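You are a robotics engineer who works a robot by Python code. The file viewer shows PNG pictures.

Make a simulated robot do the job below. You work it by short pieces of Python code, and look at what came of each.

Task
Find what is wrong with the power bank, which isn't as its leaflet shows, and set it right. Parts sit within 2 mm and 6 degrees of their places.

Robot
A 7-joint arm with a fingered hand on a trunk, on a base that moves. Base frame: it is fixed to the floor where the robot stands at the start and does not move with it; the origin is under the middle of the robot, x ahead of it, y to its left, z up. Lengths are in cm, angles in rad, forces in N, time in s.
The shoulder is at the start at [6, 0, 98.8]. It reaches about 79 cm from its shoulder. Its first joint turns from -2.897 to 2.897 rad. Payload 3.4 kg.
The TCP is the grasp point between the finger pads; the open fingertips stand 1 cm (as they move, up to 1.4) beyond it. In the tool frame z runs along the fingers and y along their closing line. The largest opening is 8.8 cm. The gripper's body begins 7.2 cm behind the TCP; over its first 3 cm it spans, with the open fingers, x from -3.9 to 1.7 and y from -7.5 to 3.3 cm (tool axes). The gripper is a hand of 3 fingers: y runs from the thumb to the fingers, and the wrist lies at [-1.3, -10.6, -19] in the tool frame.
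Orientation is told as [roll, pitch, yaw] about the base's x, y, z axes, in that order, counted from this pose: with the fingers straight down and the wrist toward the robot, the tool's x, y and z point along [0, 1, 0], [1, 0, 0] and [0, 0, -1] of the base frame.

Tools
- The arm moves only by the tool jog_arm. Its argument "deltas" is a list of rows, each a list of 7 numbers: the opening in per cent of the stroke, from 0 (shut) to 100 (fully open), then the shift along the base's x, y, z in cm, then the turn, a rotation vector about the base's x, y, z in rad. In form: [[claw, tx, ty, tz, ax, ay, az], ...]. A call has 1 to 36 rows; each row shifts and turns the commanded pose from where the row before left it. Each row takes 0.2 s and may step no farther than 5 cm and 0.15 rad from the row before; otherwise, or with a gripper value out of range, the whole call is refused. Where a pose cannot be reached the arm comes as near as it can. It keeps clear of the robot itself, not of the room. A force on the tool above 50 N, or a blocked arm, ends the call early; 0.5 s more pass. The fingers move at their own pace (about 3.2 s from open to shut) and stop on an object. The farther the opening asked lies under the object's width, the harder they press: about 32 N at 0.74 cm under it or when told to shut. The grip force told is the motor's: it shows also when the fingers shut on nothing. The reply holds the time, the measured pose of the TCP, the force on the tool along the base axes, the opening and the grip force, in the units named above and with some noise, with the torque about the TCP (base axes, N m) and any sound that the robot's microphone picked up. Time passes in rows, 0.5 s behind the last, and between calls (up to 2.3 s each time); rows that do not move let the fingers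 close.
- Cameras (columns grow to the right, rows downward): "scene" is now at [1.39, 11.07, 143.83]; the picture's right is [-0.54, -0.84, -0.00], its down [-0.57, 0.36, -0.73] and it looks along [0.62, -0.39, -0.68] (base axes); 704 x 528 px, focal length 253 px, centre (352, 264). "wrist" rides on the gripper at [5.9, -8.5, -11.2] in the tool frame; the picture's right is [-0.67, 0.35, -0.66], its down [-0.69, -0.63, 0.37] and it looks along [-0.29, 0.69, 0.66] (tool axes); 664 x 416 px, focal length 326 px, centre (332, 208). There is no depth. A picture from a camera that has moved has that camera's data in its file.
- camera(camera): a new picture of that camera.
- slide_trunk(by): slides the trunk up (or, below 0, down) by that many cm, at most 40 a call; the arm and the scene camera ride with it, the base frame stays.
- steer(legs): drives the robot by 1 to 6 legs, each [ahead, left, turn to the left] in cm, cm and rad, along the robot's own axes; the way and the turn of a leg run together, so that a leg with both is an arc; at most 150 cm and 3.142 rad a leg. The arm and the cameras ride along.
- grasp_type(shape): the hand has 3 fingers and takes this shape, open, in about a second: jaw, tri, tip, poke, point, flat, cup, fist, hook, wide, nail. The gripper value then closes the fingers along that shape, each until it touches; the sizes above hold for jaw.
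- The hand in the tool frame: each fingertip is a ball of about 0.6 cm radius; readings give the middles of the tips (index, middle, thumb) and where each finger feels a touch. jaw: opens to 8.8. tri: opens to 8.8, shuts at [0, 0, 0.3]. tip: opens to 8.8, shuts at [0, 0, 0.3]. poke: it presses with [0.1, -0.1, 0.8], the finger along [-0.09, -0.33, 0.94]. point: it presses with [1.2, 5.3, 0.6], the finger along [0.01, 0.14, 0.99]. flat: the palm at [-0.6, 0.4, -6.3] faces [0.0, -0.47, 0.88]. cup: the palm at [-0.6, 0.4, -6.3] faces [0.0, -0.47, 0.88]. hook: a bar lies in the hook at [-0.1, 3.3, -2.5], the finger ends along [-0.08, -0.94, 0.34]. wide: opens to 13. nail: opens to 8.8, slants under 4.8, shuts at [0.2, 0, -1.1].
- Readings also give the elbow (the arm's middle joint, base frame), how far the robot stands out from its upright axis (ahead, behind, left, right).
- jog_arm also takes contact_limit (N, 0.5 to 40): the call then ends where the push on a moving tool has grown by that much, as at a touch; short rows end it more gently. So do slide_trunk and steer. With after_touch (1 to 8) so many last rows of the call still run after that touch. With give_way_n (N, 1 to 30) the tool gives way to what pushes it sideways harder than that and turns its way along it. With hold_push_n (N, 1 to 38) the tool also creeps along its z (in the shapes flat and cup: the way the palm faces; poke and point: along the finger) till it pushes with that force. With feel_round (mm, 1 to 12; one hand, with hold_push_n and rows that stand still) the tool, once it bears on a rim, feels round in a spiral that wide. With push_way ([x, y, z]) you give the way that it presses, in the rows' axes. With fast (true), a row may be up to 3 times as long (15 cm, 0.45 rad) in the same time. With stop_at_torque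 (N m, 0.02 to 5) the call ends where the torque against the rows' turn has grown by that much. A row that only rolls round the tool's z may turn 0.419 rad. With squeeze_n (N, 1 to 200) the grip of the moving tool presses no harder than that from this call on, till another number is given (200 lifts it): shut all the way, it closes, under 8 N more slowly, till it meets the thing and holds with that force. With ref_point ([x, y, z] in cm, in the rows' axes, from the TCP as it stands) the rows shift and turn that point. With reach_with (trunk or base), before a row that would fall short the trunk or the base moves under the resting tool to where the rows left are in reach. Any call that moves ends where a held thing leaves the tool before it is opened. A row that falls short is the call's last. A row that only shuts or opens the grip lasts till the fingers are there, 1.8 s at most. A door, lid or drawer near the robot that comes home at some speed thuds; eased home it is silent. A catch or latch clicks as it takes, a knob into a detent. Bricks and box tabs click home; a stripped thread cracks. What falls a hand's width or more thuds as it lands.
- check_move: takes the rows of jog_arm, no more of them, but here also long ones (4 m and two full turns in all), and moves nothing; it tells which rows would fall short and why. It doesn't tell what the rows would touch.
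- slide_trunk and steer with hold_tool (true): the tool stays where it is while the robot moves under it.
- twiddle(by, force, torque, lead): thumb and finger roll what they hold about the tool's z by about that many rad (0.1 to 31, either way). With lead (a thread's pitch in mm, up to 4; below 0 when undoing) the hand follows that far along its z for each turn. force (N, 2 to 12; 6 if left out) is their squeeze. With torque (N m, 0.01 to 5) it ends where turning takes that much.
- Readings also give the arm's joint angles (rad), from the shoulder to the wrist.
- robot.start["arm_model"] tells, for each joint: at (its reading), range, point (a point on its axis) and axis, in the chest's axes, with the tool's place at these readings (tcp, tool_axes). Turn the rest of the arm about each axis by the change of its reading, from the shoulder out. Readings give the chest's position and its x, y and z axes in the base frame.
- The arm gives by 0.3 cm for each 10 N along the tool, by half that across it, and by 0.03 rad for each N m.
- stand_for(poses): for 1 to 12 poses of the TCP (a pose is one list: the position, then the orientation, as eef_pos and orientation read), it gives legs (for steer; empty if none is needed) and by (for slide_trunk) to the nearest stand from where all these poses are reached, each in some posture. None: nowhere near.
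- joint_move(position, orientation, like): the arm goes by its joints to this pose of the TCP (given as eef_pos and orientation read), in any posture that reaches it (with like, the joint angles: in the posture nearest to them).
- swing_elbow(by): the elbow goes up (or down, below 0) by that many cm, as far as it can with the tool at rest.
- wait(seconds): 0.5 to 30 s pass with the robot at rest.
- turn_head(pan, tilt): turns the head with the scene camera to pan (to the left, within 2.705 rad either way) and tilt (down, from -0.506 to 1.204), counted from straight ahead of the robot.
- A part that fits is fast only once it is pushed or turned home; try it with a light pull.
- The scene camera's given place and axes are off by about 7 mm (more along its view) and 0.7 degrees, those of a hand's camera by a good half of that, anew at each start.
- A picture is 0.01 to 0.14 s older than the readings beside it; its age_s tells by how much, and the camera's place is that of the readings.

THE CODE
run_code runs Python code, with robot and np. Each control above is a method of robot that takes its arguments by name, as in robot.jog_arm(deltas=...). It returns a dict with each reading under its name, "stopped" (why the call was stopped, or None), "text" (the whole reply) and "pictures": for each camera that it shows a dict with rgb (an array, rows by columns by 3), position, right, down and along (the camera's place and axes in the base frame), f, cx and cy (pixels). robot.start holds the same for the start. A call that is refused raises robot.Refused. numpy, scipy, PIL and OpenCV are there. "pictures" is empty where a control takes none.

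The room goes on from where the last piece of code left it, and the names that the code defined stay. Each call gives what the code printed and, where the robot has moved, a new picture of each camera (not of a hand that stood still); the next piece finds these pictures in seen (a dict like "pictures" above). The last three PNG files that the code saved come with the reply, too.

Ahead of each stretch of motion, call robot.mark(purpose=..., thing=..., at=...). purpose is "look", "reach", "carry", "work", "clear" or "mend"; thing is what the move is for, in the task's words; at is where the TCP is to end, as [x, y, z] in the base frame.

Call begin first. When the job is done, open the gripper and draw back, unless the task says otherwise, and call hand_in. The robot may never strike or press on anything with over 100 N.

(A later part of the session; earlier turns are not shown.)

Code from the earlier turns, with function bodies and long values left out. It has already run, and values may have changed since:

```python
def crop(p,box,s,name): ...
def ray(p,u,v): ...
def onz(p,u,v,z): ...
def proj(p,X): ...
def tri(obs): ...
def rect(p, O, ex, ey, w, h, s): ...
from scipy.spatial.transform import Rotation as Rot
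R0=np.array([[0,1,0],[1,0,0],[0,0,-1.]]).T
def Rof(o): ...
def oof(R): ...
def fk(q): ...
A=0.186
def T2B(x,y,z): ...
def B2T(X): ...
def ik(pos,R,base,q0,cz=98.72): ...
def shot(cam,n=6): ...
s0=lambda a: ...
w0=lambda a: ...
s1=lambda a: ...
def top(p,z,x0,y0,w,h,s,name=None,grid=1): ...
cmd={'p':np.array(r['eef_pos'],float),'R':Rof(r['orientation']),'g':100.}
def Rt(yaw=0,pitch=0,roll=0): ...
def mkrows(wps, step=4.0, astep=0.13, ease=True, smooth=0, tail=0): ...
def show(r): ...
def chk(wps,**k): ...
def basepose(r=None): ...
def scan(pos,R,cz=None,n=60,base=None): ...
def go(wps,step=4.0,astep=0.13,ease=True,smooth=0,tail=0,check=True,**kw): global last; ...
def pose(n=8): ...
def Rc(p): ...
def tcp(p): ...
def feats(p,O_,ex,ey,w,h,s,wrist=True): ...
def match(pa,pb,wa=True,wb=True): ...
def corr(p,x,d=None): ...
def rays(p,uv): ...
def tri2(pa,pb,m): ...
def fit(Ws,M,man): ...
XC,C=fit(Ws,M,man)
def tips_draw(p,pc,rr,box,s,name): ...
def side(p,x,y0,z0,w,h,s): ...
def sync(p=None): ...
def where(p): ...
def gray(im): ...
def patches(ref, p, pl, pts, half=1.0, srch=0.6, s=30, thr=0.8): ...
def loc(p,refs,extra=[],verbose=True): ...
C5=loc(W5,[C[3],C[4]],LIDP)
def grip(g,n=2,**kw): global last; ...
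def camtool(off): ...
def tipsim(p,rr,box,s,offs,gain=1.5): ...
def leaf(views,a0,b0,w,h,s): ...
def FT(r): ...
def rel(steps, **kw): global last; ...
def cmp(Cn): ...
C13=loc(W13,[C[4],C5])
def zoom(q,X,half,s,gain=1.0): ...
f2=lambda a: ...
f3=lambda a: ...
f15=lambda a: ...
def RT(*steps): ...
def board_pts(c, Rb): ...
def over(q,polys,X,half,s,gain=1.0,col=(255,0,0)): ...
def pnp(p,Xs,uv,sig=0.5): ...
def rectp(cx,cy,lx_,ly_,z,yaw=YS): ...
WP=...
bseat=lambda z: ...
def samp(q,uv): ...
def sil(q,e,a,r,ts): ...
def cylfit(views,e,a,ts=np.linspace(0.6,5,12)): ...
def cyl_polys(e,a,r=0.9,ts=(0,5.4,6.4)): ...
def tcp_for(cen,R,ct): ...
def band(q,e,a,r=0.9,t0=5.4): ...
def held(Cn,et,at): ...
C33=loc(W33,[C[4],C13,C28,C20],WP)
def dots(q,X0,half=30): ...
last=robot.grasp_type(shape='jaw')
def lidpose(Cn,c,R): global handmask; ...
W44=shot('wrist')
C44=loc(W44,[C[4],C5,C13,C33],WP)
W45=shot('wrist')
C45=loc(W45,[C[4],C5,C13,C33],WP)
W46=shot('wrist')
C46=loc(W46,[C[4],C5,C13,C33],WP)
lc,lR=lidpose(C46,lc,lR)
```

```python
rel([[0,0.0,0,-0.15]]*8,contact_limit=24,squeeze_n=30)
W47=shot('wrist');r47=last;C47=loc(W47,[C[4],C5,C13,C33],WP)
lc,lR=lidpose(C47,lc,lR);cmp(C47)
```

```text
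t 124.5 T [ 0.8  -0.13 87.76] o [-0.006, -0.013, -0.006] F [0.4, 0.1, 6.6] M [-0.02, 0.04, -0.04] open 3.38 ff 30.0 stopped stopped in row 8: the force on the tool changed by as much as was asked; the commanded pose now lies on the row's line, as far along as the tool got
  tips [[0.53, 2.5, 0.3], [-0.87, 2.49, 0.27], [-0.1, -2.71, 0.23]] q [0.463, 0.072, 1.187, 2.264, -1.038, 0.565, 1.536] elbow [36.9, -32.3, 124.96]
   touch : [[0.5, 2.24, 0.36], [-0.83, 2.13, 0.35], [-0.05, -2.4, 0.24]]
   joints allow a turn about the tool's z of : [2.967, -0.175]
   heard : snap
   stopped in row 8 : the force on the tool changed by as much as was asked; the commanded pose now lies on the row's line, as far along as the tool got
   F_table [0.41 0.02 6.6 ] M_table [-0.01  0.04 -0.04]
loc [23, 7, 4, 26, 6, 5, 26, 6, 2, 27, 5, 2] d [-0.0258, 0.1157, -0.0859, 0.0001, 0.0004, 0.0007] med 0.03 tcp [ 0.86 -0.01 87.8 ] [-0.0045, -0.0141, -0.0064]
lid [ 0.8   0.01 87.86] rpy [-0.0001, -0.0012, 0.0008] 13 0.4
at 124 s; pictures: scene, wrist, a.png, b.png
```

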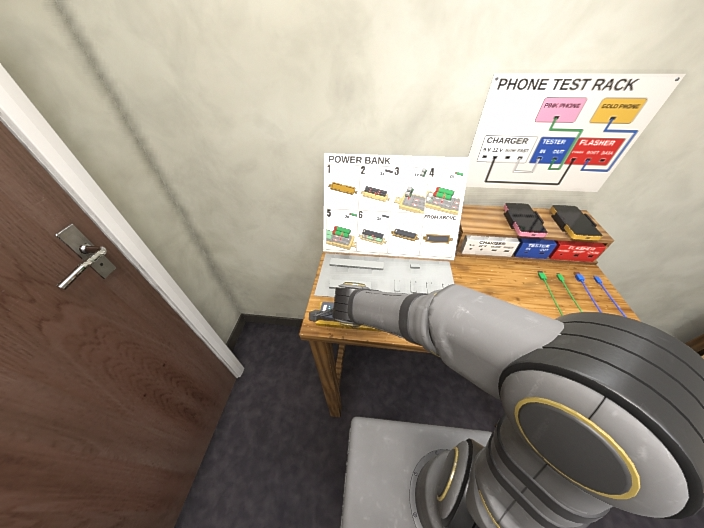

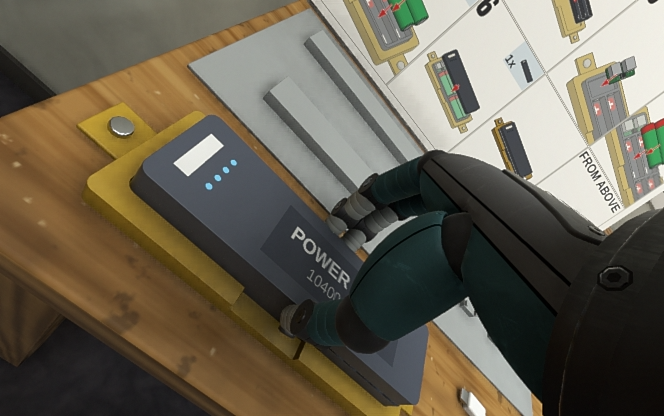

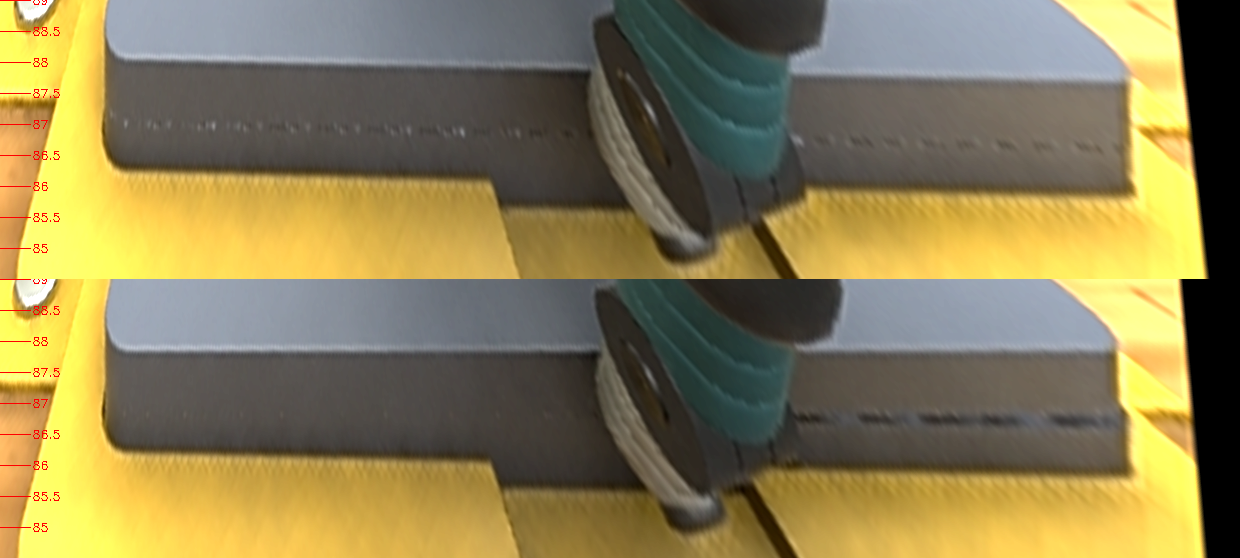

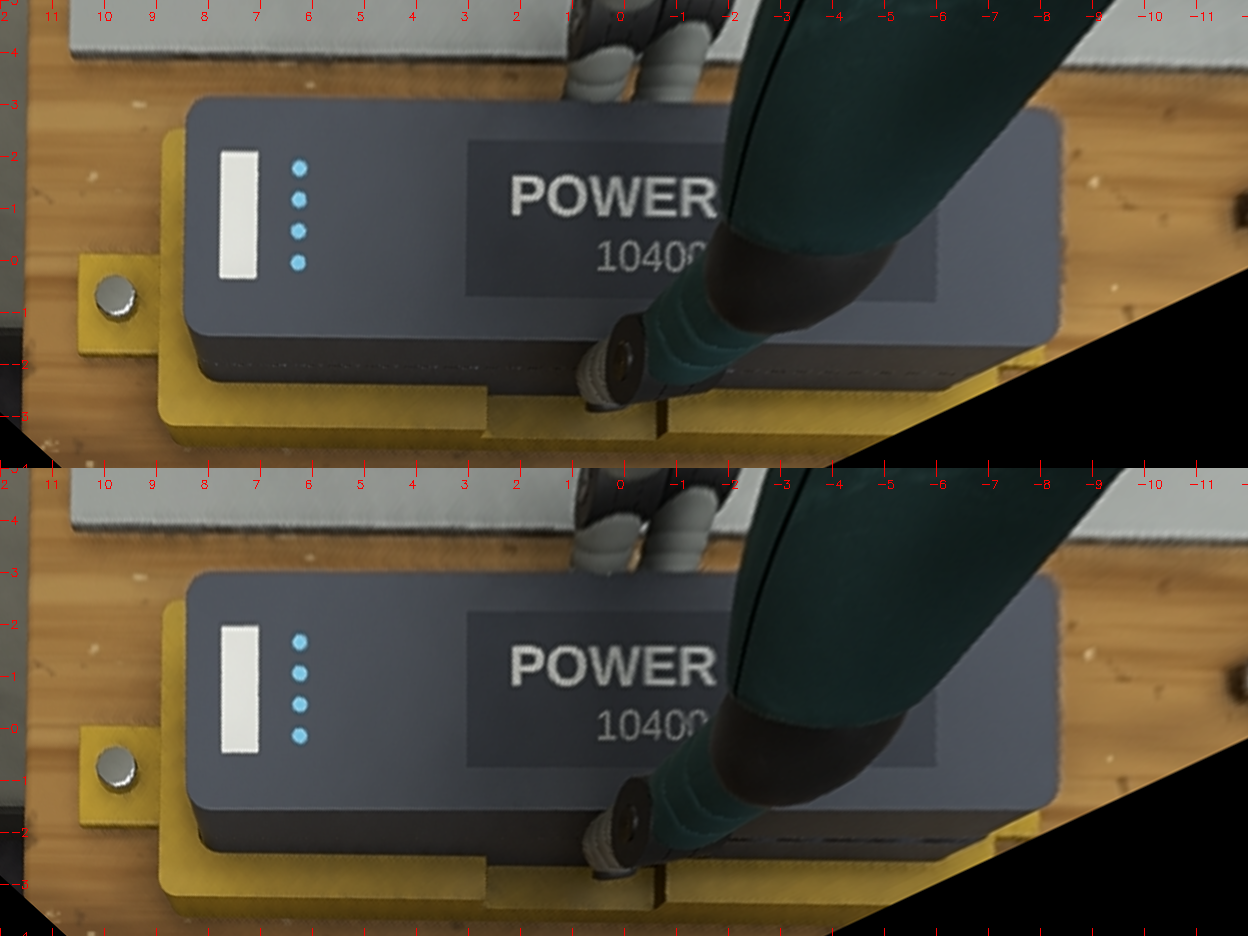

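```python
rel([[0,0,0,0.12,0,0,-0.003],[0,0,0,0.12,0,0,-0.003],[0,0,0,0.1,0,0,-0.003],[0,0,0,0],[0,0,0,0],[0,0,0,0]],squeeze_n=14)
W48=shot('wrist');r48=last;C48=loc(W48,[C[4],C5,C13,C33],WP)
lc,lR=lidpose(C48,lc,lR);cmp(C48)
```

```text
t 125.9 T [ 0.82 -0.13 87.93] o [-0.001, -0.001, -0.014] F [2.9, 1.8, -0.9] M [0.05, -0.04, 0.04] open 3.71 ff 14.1 stopped None
  tips [[0.53, 2.59, 0.31], [-0.91, 2.58, 0.27], [-0.01, -2.64, 0.13]] q [0.476, 0.056, 1.192, 2.262, -0.986, 0.559, 1.496] elbow [36.42, -32.29, 124.85]
   mean force : [3.12, 2.08, -0.81]
   touch : [[0.54, 2.24, 0.27], [-0.94, 2.3, 0.3], [-0.05, -2.29, 0.22]]
   joints allow a turn about the tool's z of : [2.967, -0.175]
   F_table [ 3.45  1.47 -0.81] M_table [ 0.04 -0.05  0.04]
loc [22, 7, 4, 26, 6, 5, 25, 6, 2, 27, 5, 2] d [-0.0326, 0.1026, -0.0241, -0.0015, 0.0009, 0.0016] med 0.04 tcp [ 0.81 -0.1  87.91] [-0.0003, -0.0018, -0.0134]
lid [ 0.79 -0.01 87.86] rpy [0.0002, -0.0002, 0.0004] 13 0.2
at 126 s; pictures: scene, wrist, a.png, b.png
```

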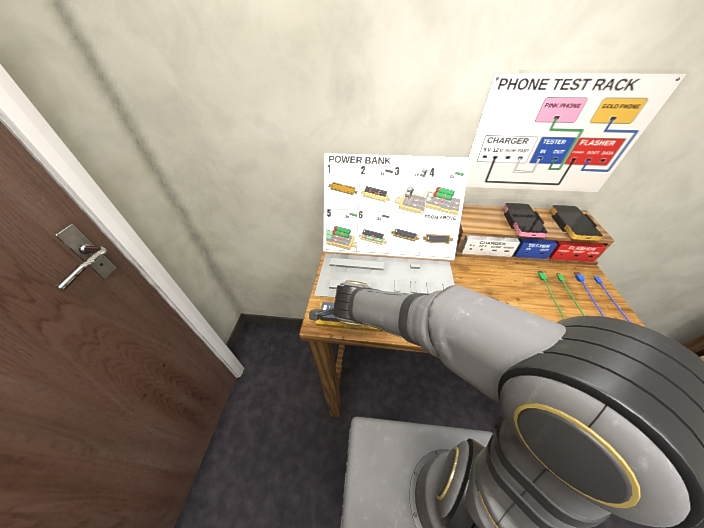

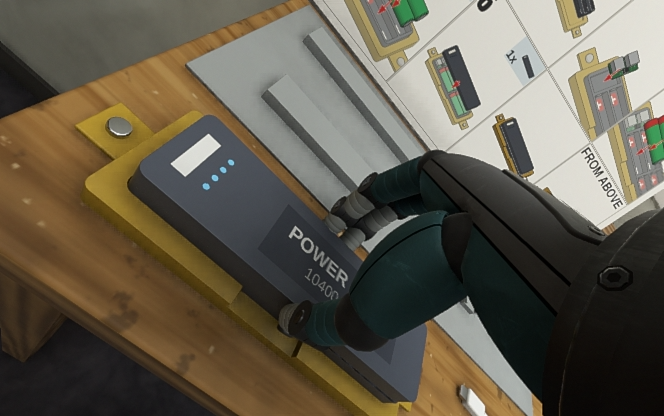

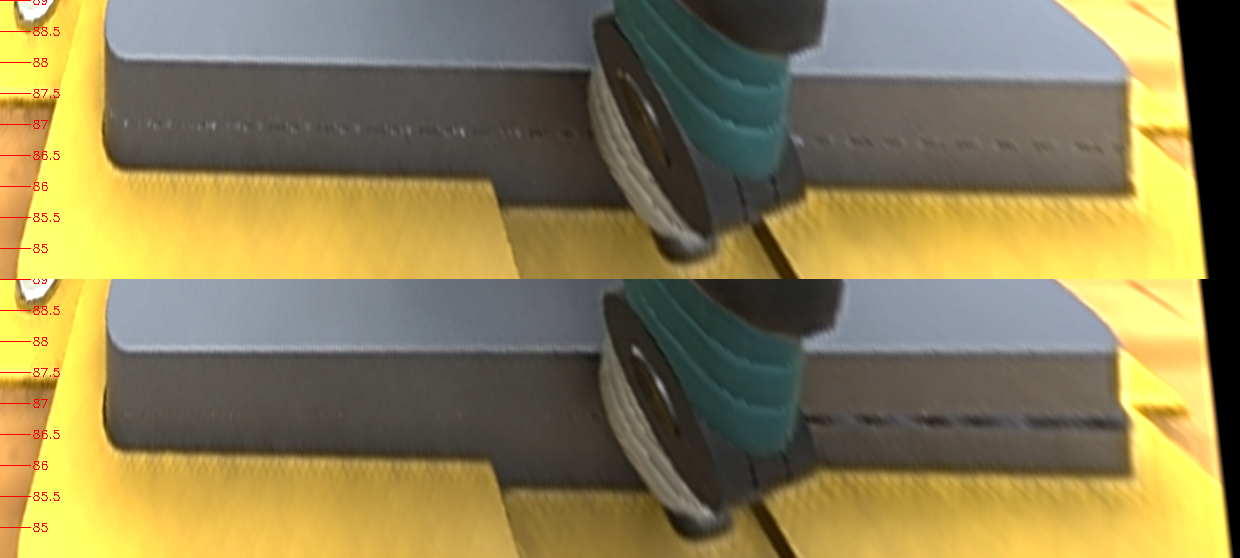

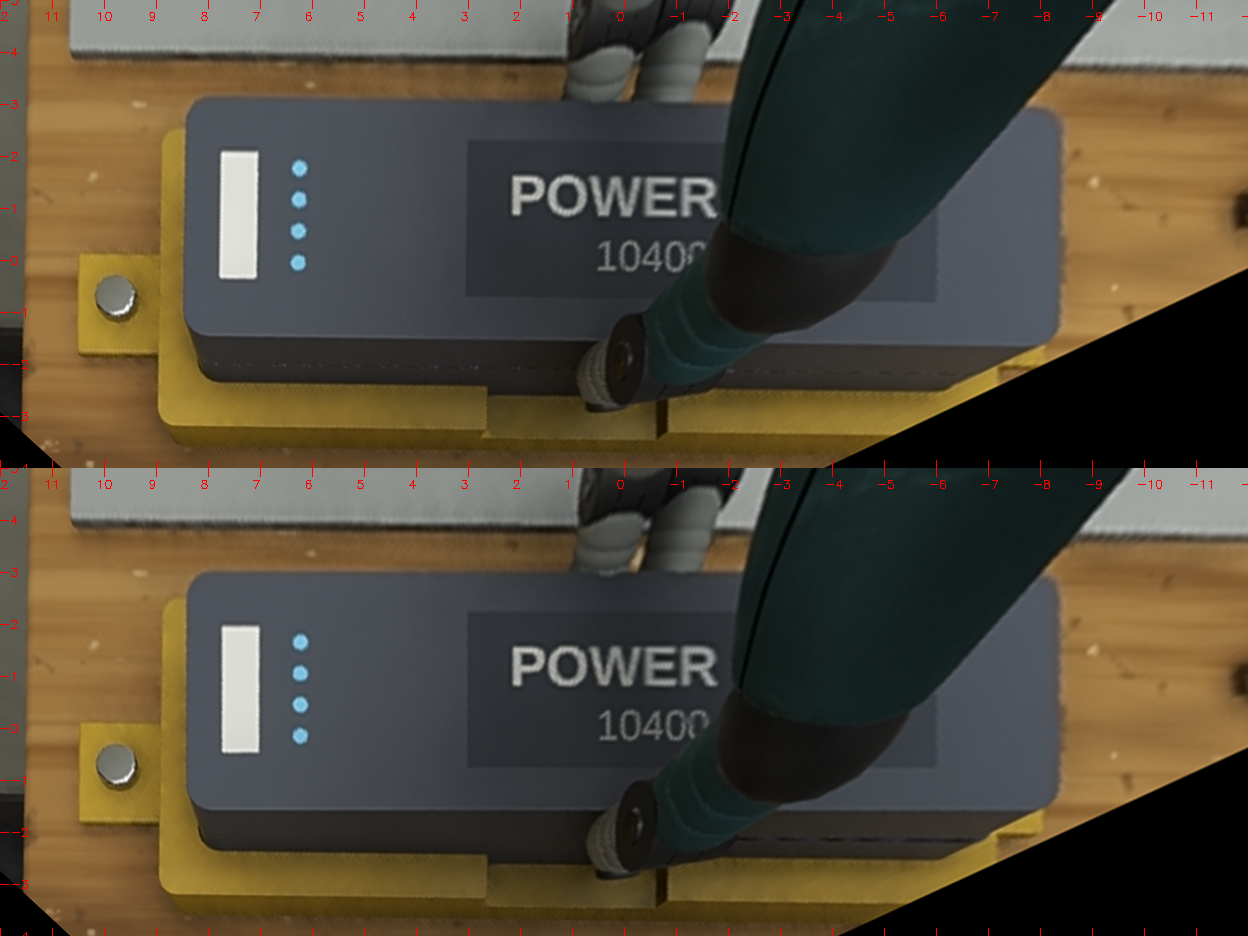

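```python
rel([[0,0.1,0.04,0.04],[0,0,0,0.06],[0,0,0,0],[0,0,0,0],[0,0,0,0]])
W49=shot('wrist');r49=last;C49=loc(W49,[C[4],C5,C13,C33],WP)
lc,lR=lidpose(C49,lc,lR);cmp(C49)
```

```text
t 127.0 T [ 0.83 -0.11 87.94] o [-0.001, 0.001, -0.015] F [2.8, 0.5, -1.4] M [0.02, -0.05, -0.01] open 3.81 ff 14.6 stopped None
  tips [[0.53, 2.59, 0.31], [-0.91, 2.58, 0.27], [0.02, -2.69, 0.28]] q [0.473, 0.063, 1.19, 2.258, -0.991, 0.565, 1.499] elbow [36.66, -32.8, 124.52]
   mean force : [3.15, 0.48, -1.33]
   touch : [[0.58, 2.24, 0.25], [-0.91, 2.34, 0.29], [0.01, -2.48, 0.34]]
   joints allow a turn about the tool's z of : [2.967, -0.175]
   F_table [ 3.18 -0.11 -1.33] M_table [ 0.01 -0.05 -0.01]
loc [22, 7, 4, 26, 6, 5, 25, 6, 3, 27, 5, 2] d [-0.0515, -0.0416, -0.0548, -0.001, 0.0011, 0.0027] med 0.03 tcp [ 0.82 -0.07 87.93] [-0.0012, -0.0007, -0.0157]
lid [ 0.79 -0.   87.86] rpy [-0.0005, -0.0006, -0.0] 13 0.5
at 127 s; pictures: scene, wrist, a.png, b.png
```

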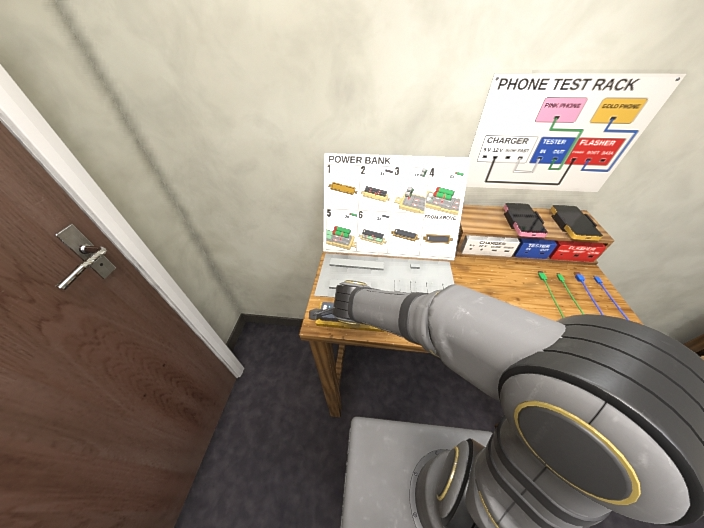

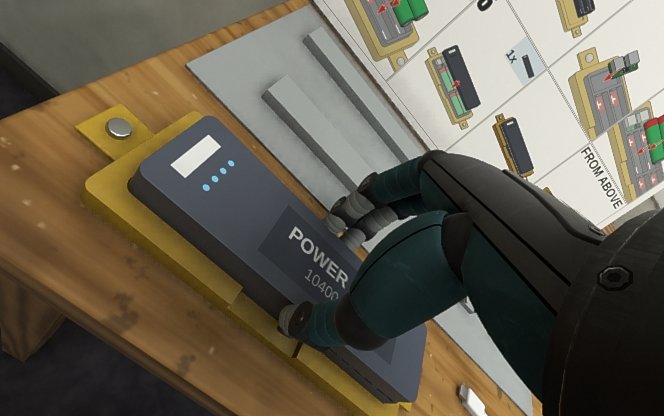

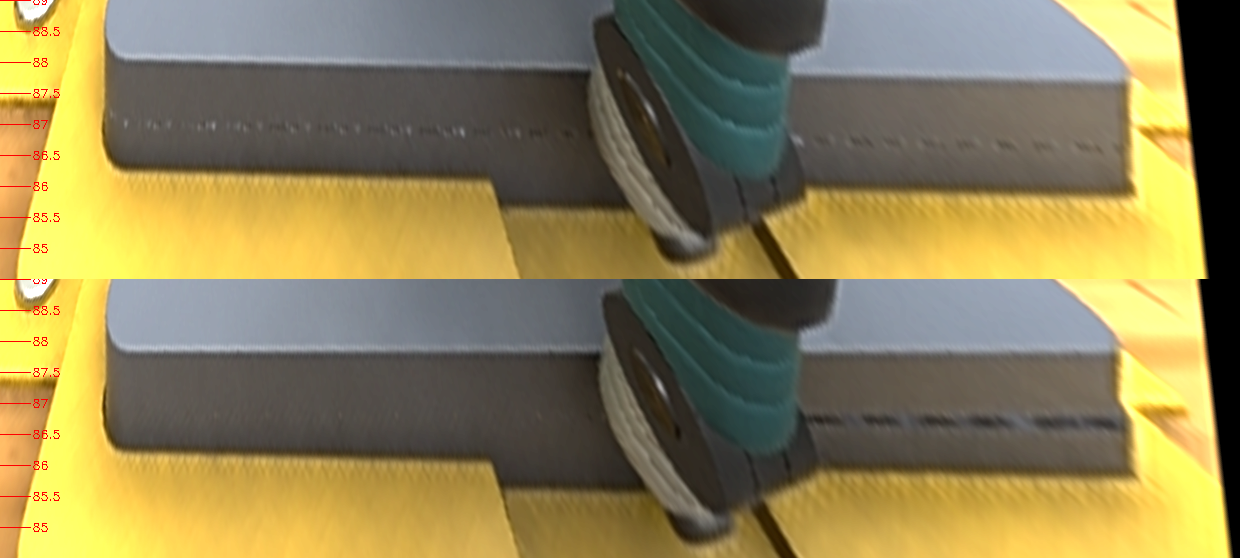

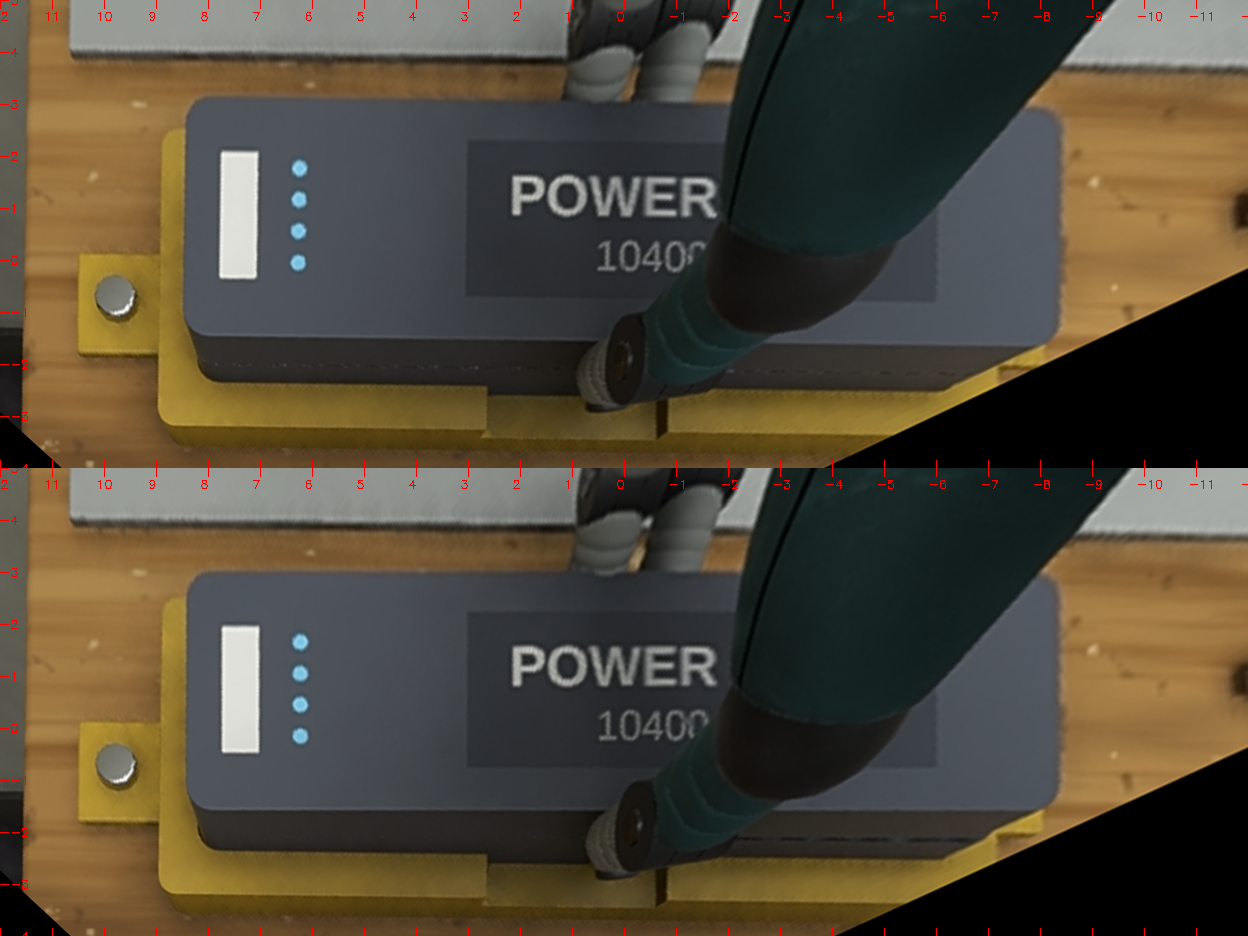

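```python
rel([[0,0.14,0,0.04],[0,0.03,0,0.08],[0,0,0,0],[0,0,0,0],[0,0,0,0]])
W50=shot('wrist');r50=last;C50=loc(W50,[C[4],C5,C13,C33],WP)
lc,lR=lidpose(C50,lc,lR);cmp(C50)
```

```text
t 128.2 T [ 0.94 -0.19 88.2 ] o [-0.001, 0.001, -0.015] F [-0.5, -0.2, -1.9] M [0.0, 0.01, -0.03] open 3.78 ff 13.8 stopped None
  tips [[0.6, 2.52, 0.31], [-0.91, 2.58, 0.27], [0.01, -2.85, 0.28]] q [0.478, 0.059, 1.19, 2.253, -0.976, 0.564, 1.48] elbow [36.49, -32.4, 124.72]
   mean force : [-0.51, 0.55, -2.26]
   touch : [[0.56, 2.15, 0.31], [-0.91, 2.12, 0.32], [0.01, -2.38, 0.31]]
   joints allow a turn about the tool's z of : [2.967, -0.175]
   F_table [-0.4   0.63 -2.26] M_table [ 0.    0.01 -0.03]
loc [23, 7, 4, 26, 6, 5, 26, 6, 3, 27, 5, 2] d [-0.0255, 0.0338, -0.0443, 0.0001, 0.0023, 0.0009] med 0.04 tcp [ 0.94 -0.11 88.11] [-0.0001, -0.0008, -0.0153]
lid [ 0.86 -0.05 88.04] rpy [0.022, 0.0044, -0.0] 13 0.3
at 128 s; pictures: scene, wrist, a.png, b.png
```

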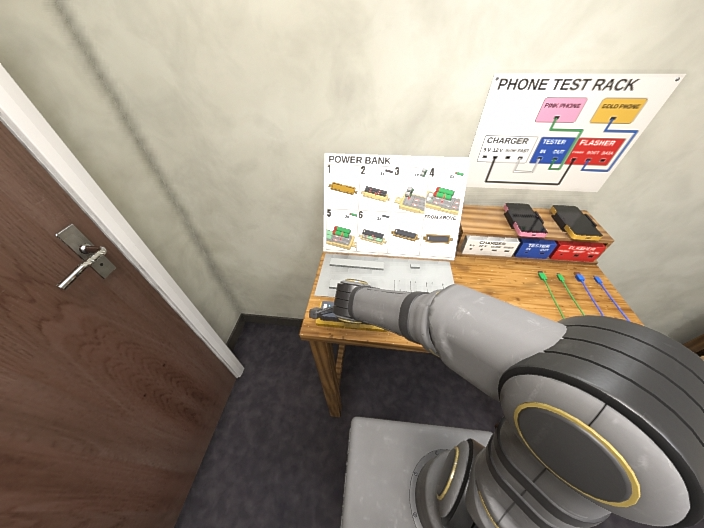

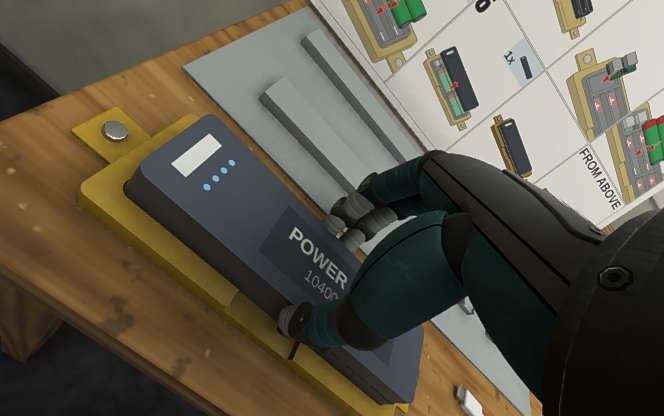

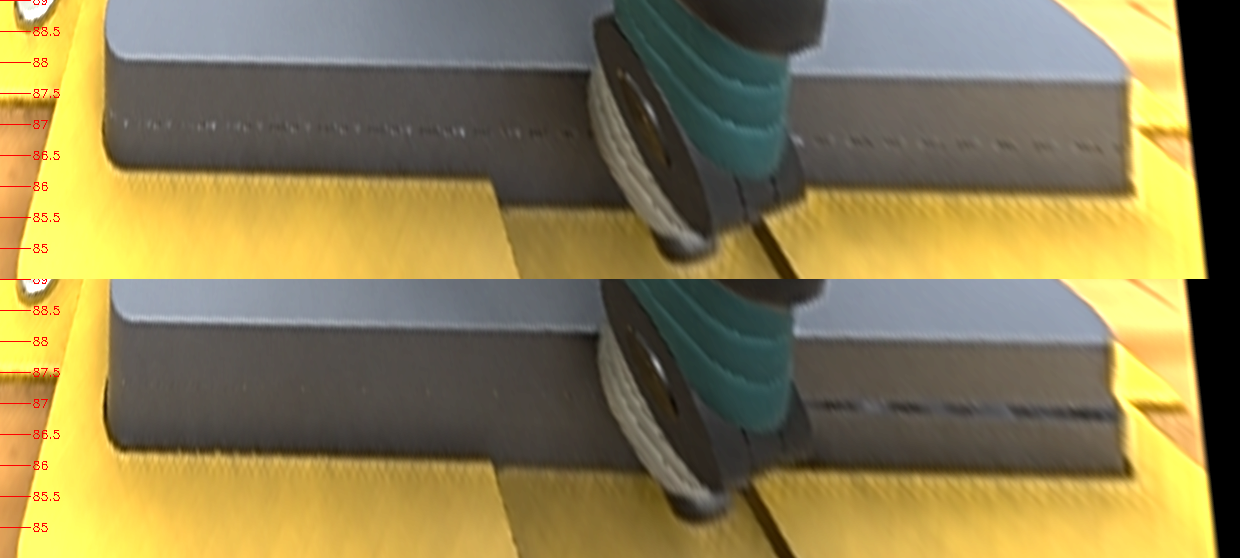

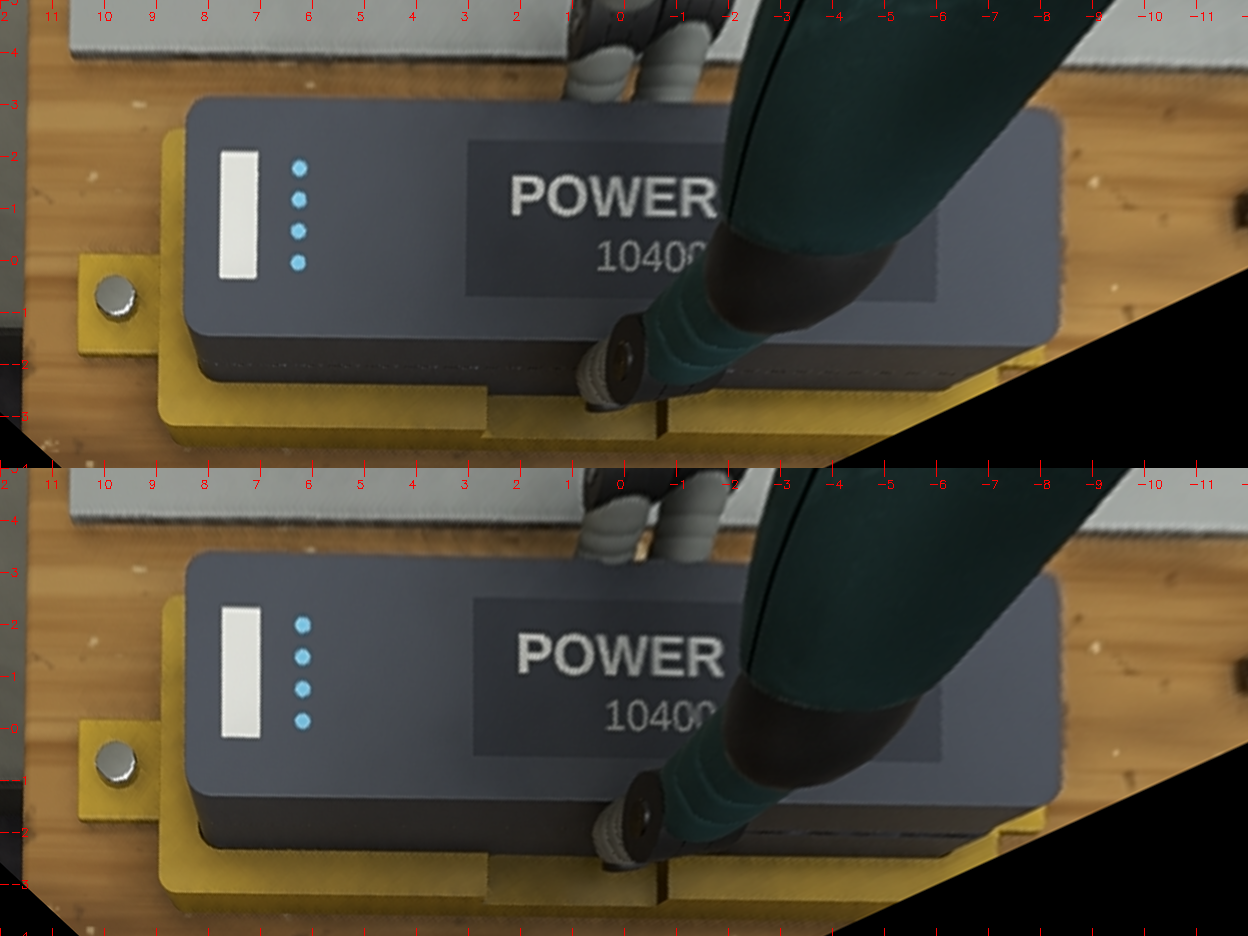

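```python
rel([[0,-0.02,0.01,-0.12],[0,-0.02,0.01,-0.12],[0,0,0,-0.1],[0,0,0,0],[0,0,0,0]],contact_limit=8)
W51=shot('wrist');r51=last;C51=loc(W51,[C[4],C5,C13,C33],WP)
lc,lR=lidpose(C51,T2B(0.8,0,87.87),Rot.from_euler('z',A).as_matrix());cmp(C51)
cmd['p']=C51['tcp'].copy();cmd['R']=C51['R'].copy()
chk([(T2B(0.9,0,91),Rt(),80),(T2B(0.5,-3,101),Rt(),100)],step=3)
```

```text
t 129.3 T [ 0.87 -0.1  87.94] o [-0.003, -0.002, -0.016] F [0.6, -0.7, 1.9] M [-0.01, -0.05, 0.0] open 3.78 ff 13.7 stopped None
  tips [[0.6, 2.52, 0.31], [-0.91, 2.58, 0.27], [0.01, -2.85, 0.28]] q [0.463, 0.077, 1.185, 2.255, -1.014, 0.574, 1.517] elbow [36.82, -32.52, 124.76]
   mean force : [0.8, -0.31, 1.68]
   touch : [[0.5, 2.15, 0.36], [-0.97, 2.26, 0.34], [-0.06, -2.43, 0.15]]
   joints allow a turn about the tool's z of : [2.967, -0.175]
   F_table [ 0.73 -0.45  1.68] M_table [-0.02 -0.05  0.  ]
loc [22, 7, 4, 26, 6, 5, 25, 6, 3, 27, 5, 2] d [0.0301, 0.1018, 0.0043, -0.0005, 0.0004, 0.0015] med 0.05 tcp [ 0.91 -0.03 87.88] [-0.0006, -0.002, -0.0161]
lid [ 0.81  0.01 87.86] rpy [-0.0008, -0.0007, 0.0026] 13 0.4
every row is in reach
fingertips at the last pose, as now bent (base frame): [[64.6, -10.5, 100.6], [64.9, -11.9, 100.6], [59.5, -12.1, 100.6]]
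at 129 s; pictures: scene, wrist, a.png, b.png
```

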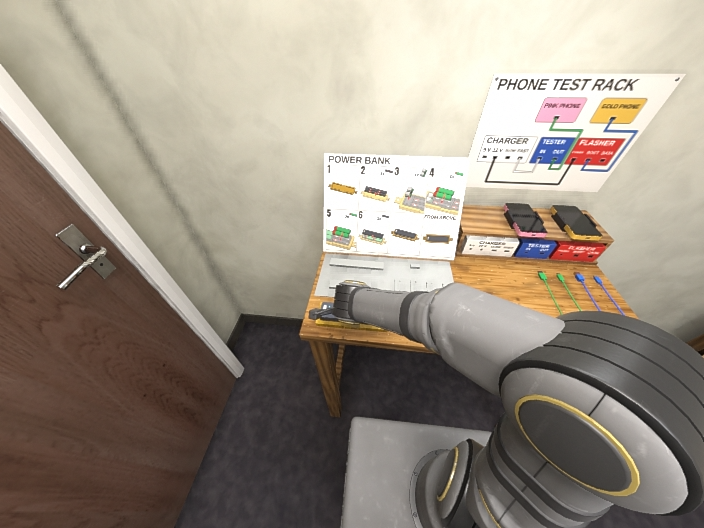

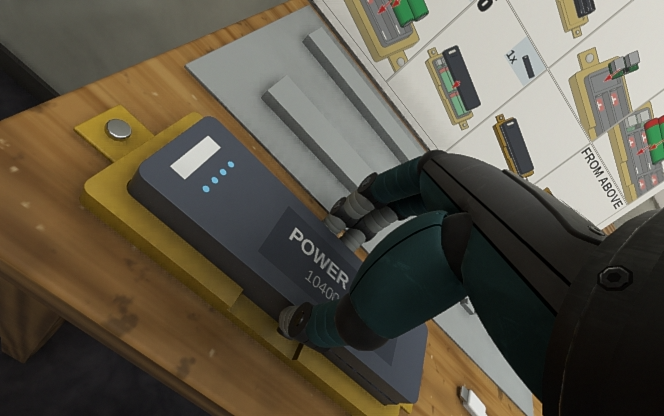

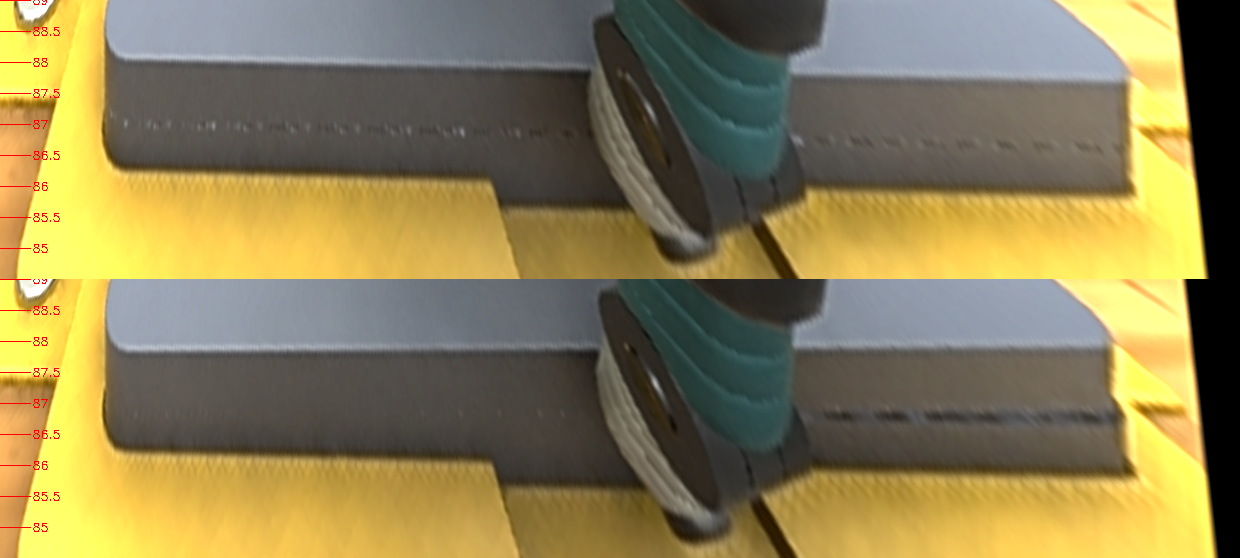

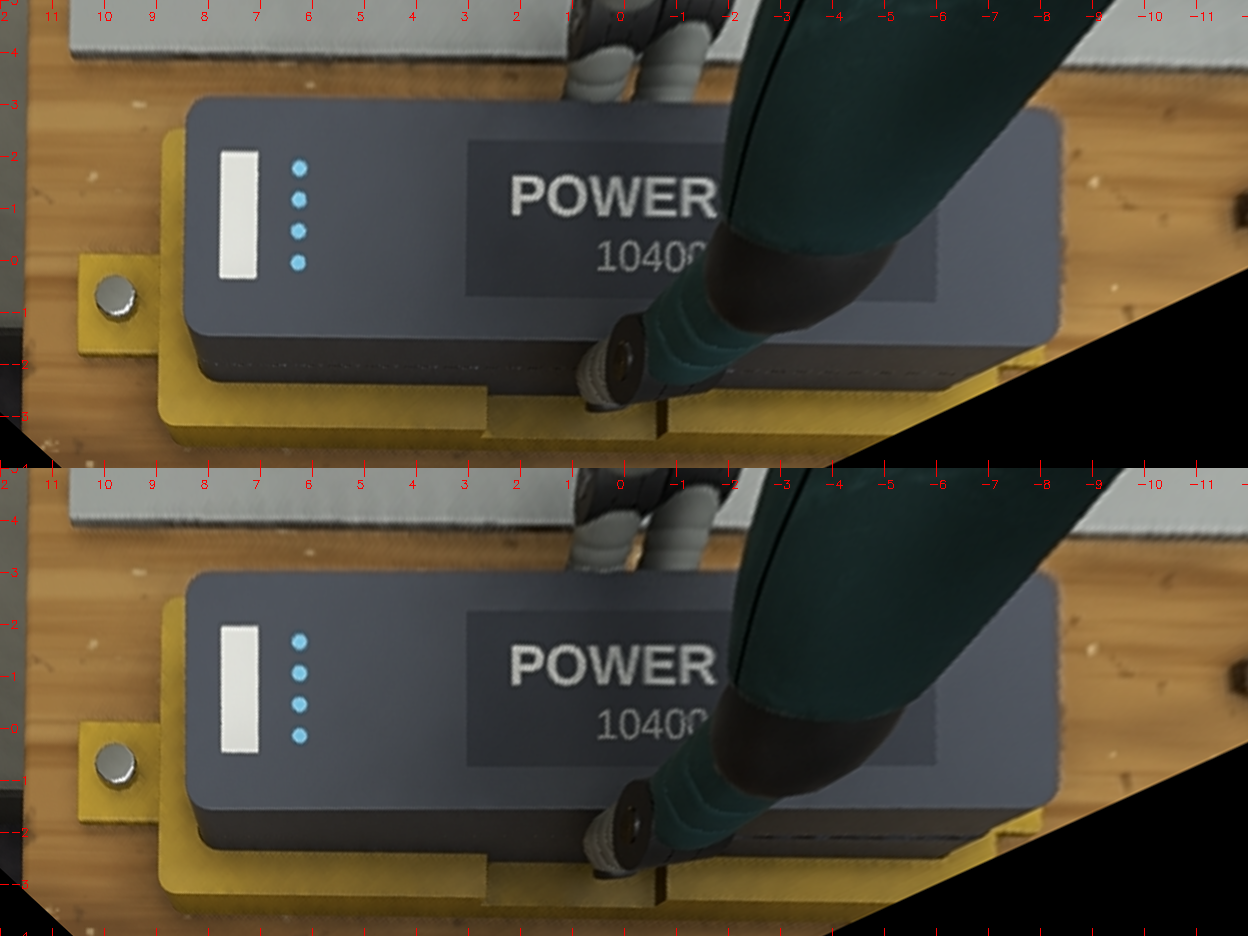

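```python
robot.mark(purpose="clear",thing="power bank",at=list(T2B(0.5,-3,101)))
grip(66,1)
go([(T2B(0.9,0,91),Rt(),85),(T2B(0.5,-3,101),Rt(),100)],step=3,tail=1)
W52=shot('wrist');S52=shot('scene');C52=loc(W52,[C[3],C[4],C13],WP)
lc,lR=lidpose(C52,lc,lR)
crop(W52,(20,110,320,370),4,'a.png');crop(S52,(295,240,475,350),7,'b.png')
```

```text
t 130.5 T [ 0.84 -0.13 87.96] o [-0.002, -0.001, -0.016] F [-0.3, -0.4, 0.2] M [-0.02, -0.02, 0.04] open 6.0 ff 0.1 stopped None
  tips [[0.55, 3.46, 0.47], [-0.9, 3.45, 0.31], [-0.01, -3.6, 0.32]] q [0.463, 0.08, 1.185, 2.255, -1.014, 0.574, 1.517] elbow [37.06, -32.61, 124.55]
   mean force : [0.58, -0.16, 1.36]
   joints allow a turn about the tool's z of : [2.967, -0.175]
t 132.7 T [  0.31  -3.17 101.09] o [-0.004, -0.001, -0.002] F [-0.5, 0.2, -0.1] M [0.0, 0.0, 0.0] open 8.59 ff 0.0 stopped None
  tips [[0.62, 4.9, 0.2], [-0.85, 5.04, 0.32], [-0.03, -5.05, 0.08]] q [0.204, -0.351, 0.686, 2.089, -0.12, 0.759, 0.578] elbow [26.51, -32.3, 124.1]
   joints allow a turn about the tool's z of : [2.094, -2.967]
loc [44, 0, 0, 37, 6, 2, 29, 5, 1] d [-0.073, -0.1039, 0.0098, -0.0018, 0.0009, 0.0019] med 0.04 tcp [  0.35  -3.04 101.13] [-0.002, 0.0009, -0.0011]
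lid [ 0.8   0.02 87.86] rpy [-0.0006, 0.0058, 0.0019] 13 0.7
at 133 s; pictures: scene, wrist, a.png, b.png
```

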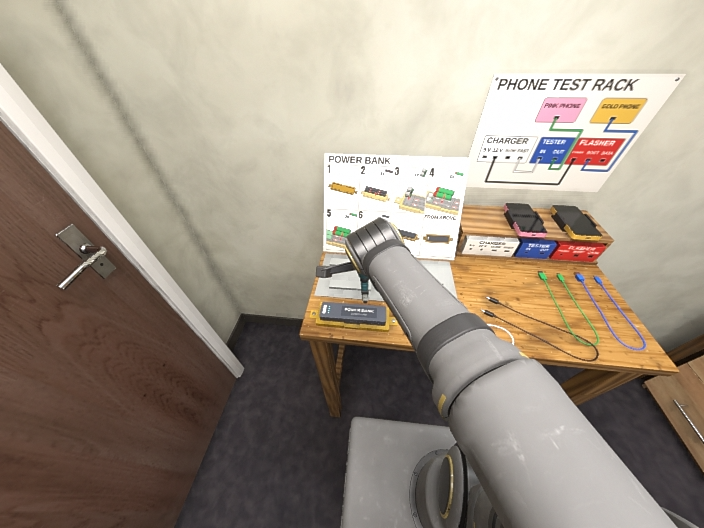

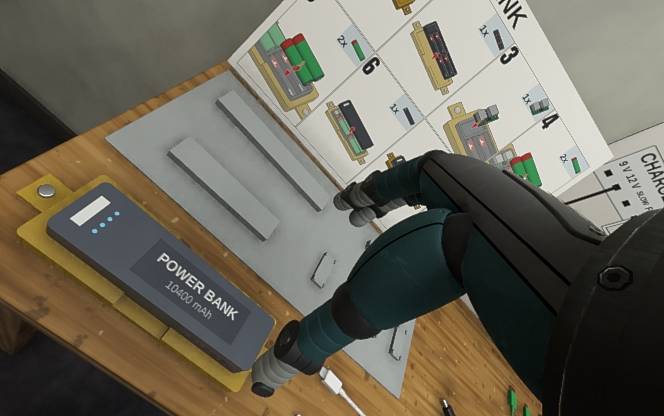

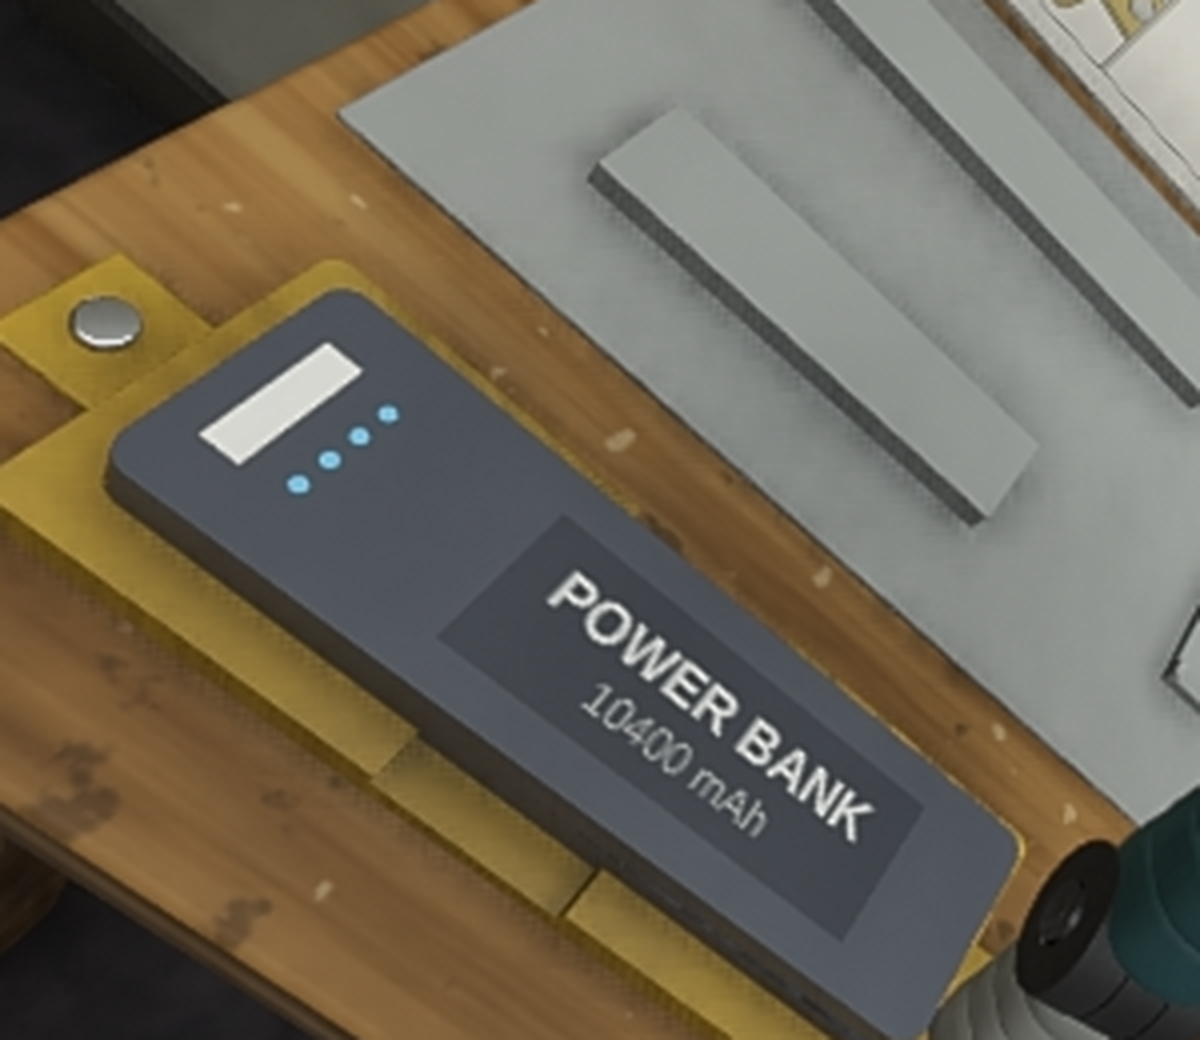

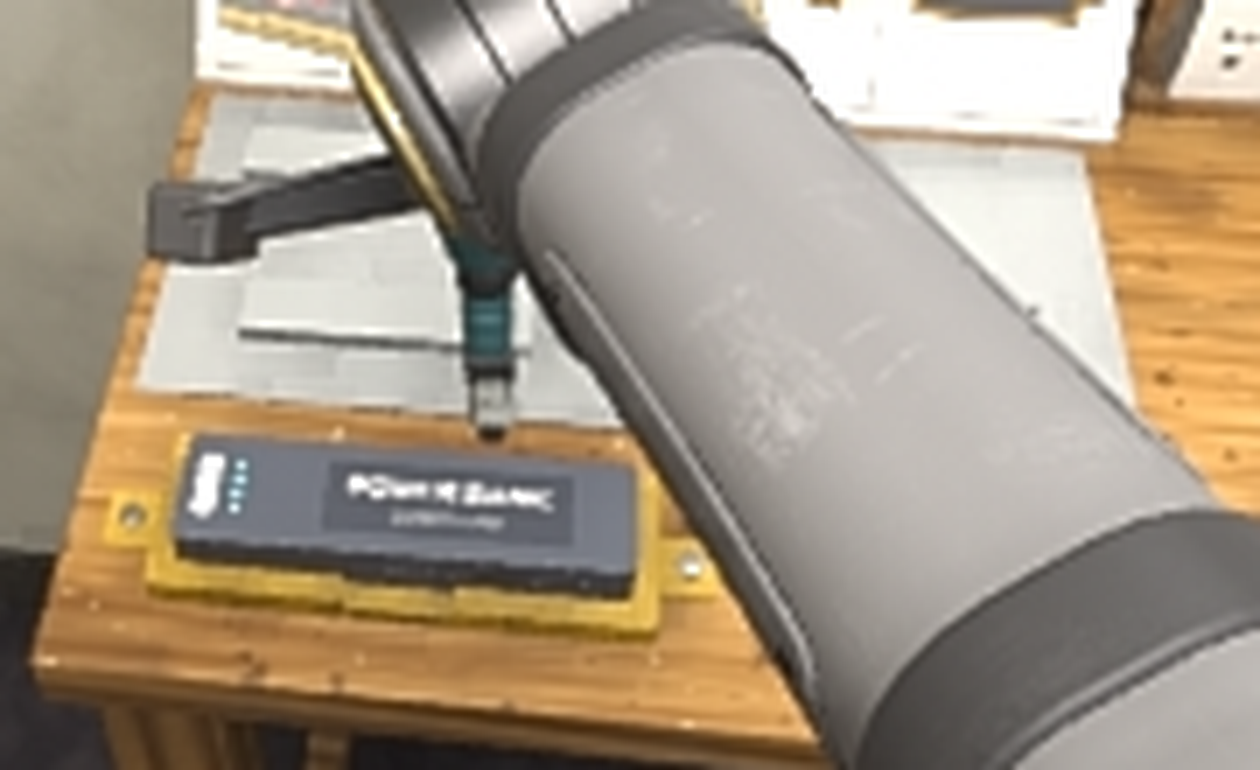

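Request:
hand_in()

```text
Handed in.
```

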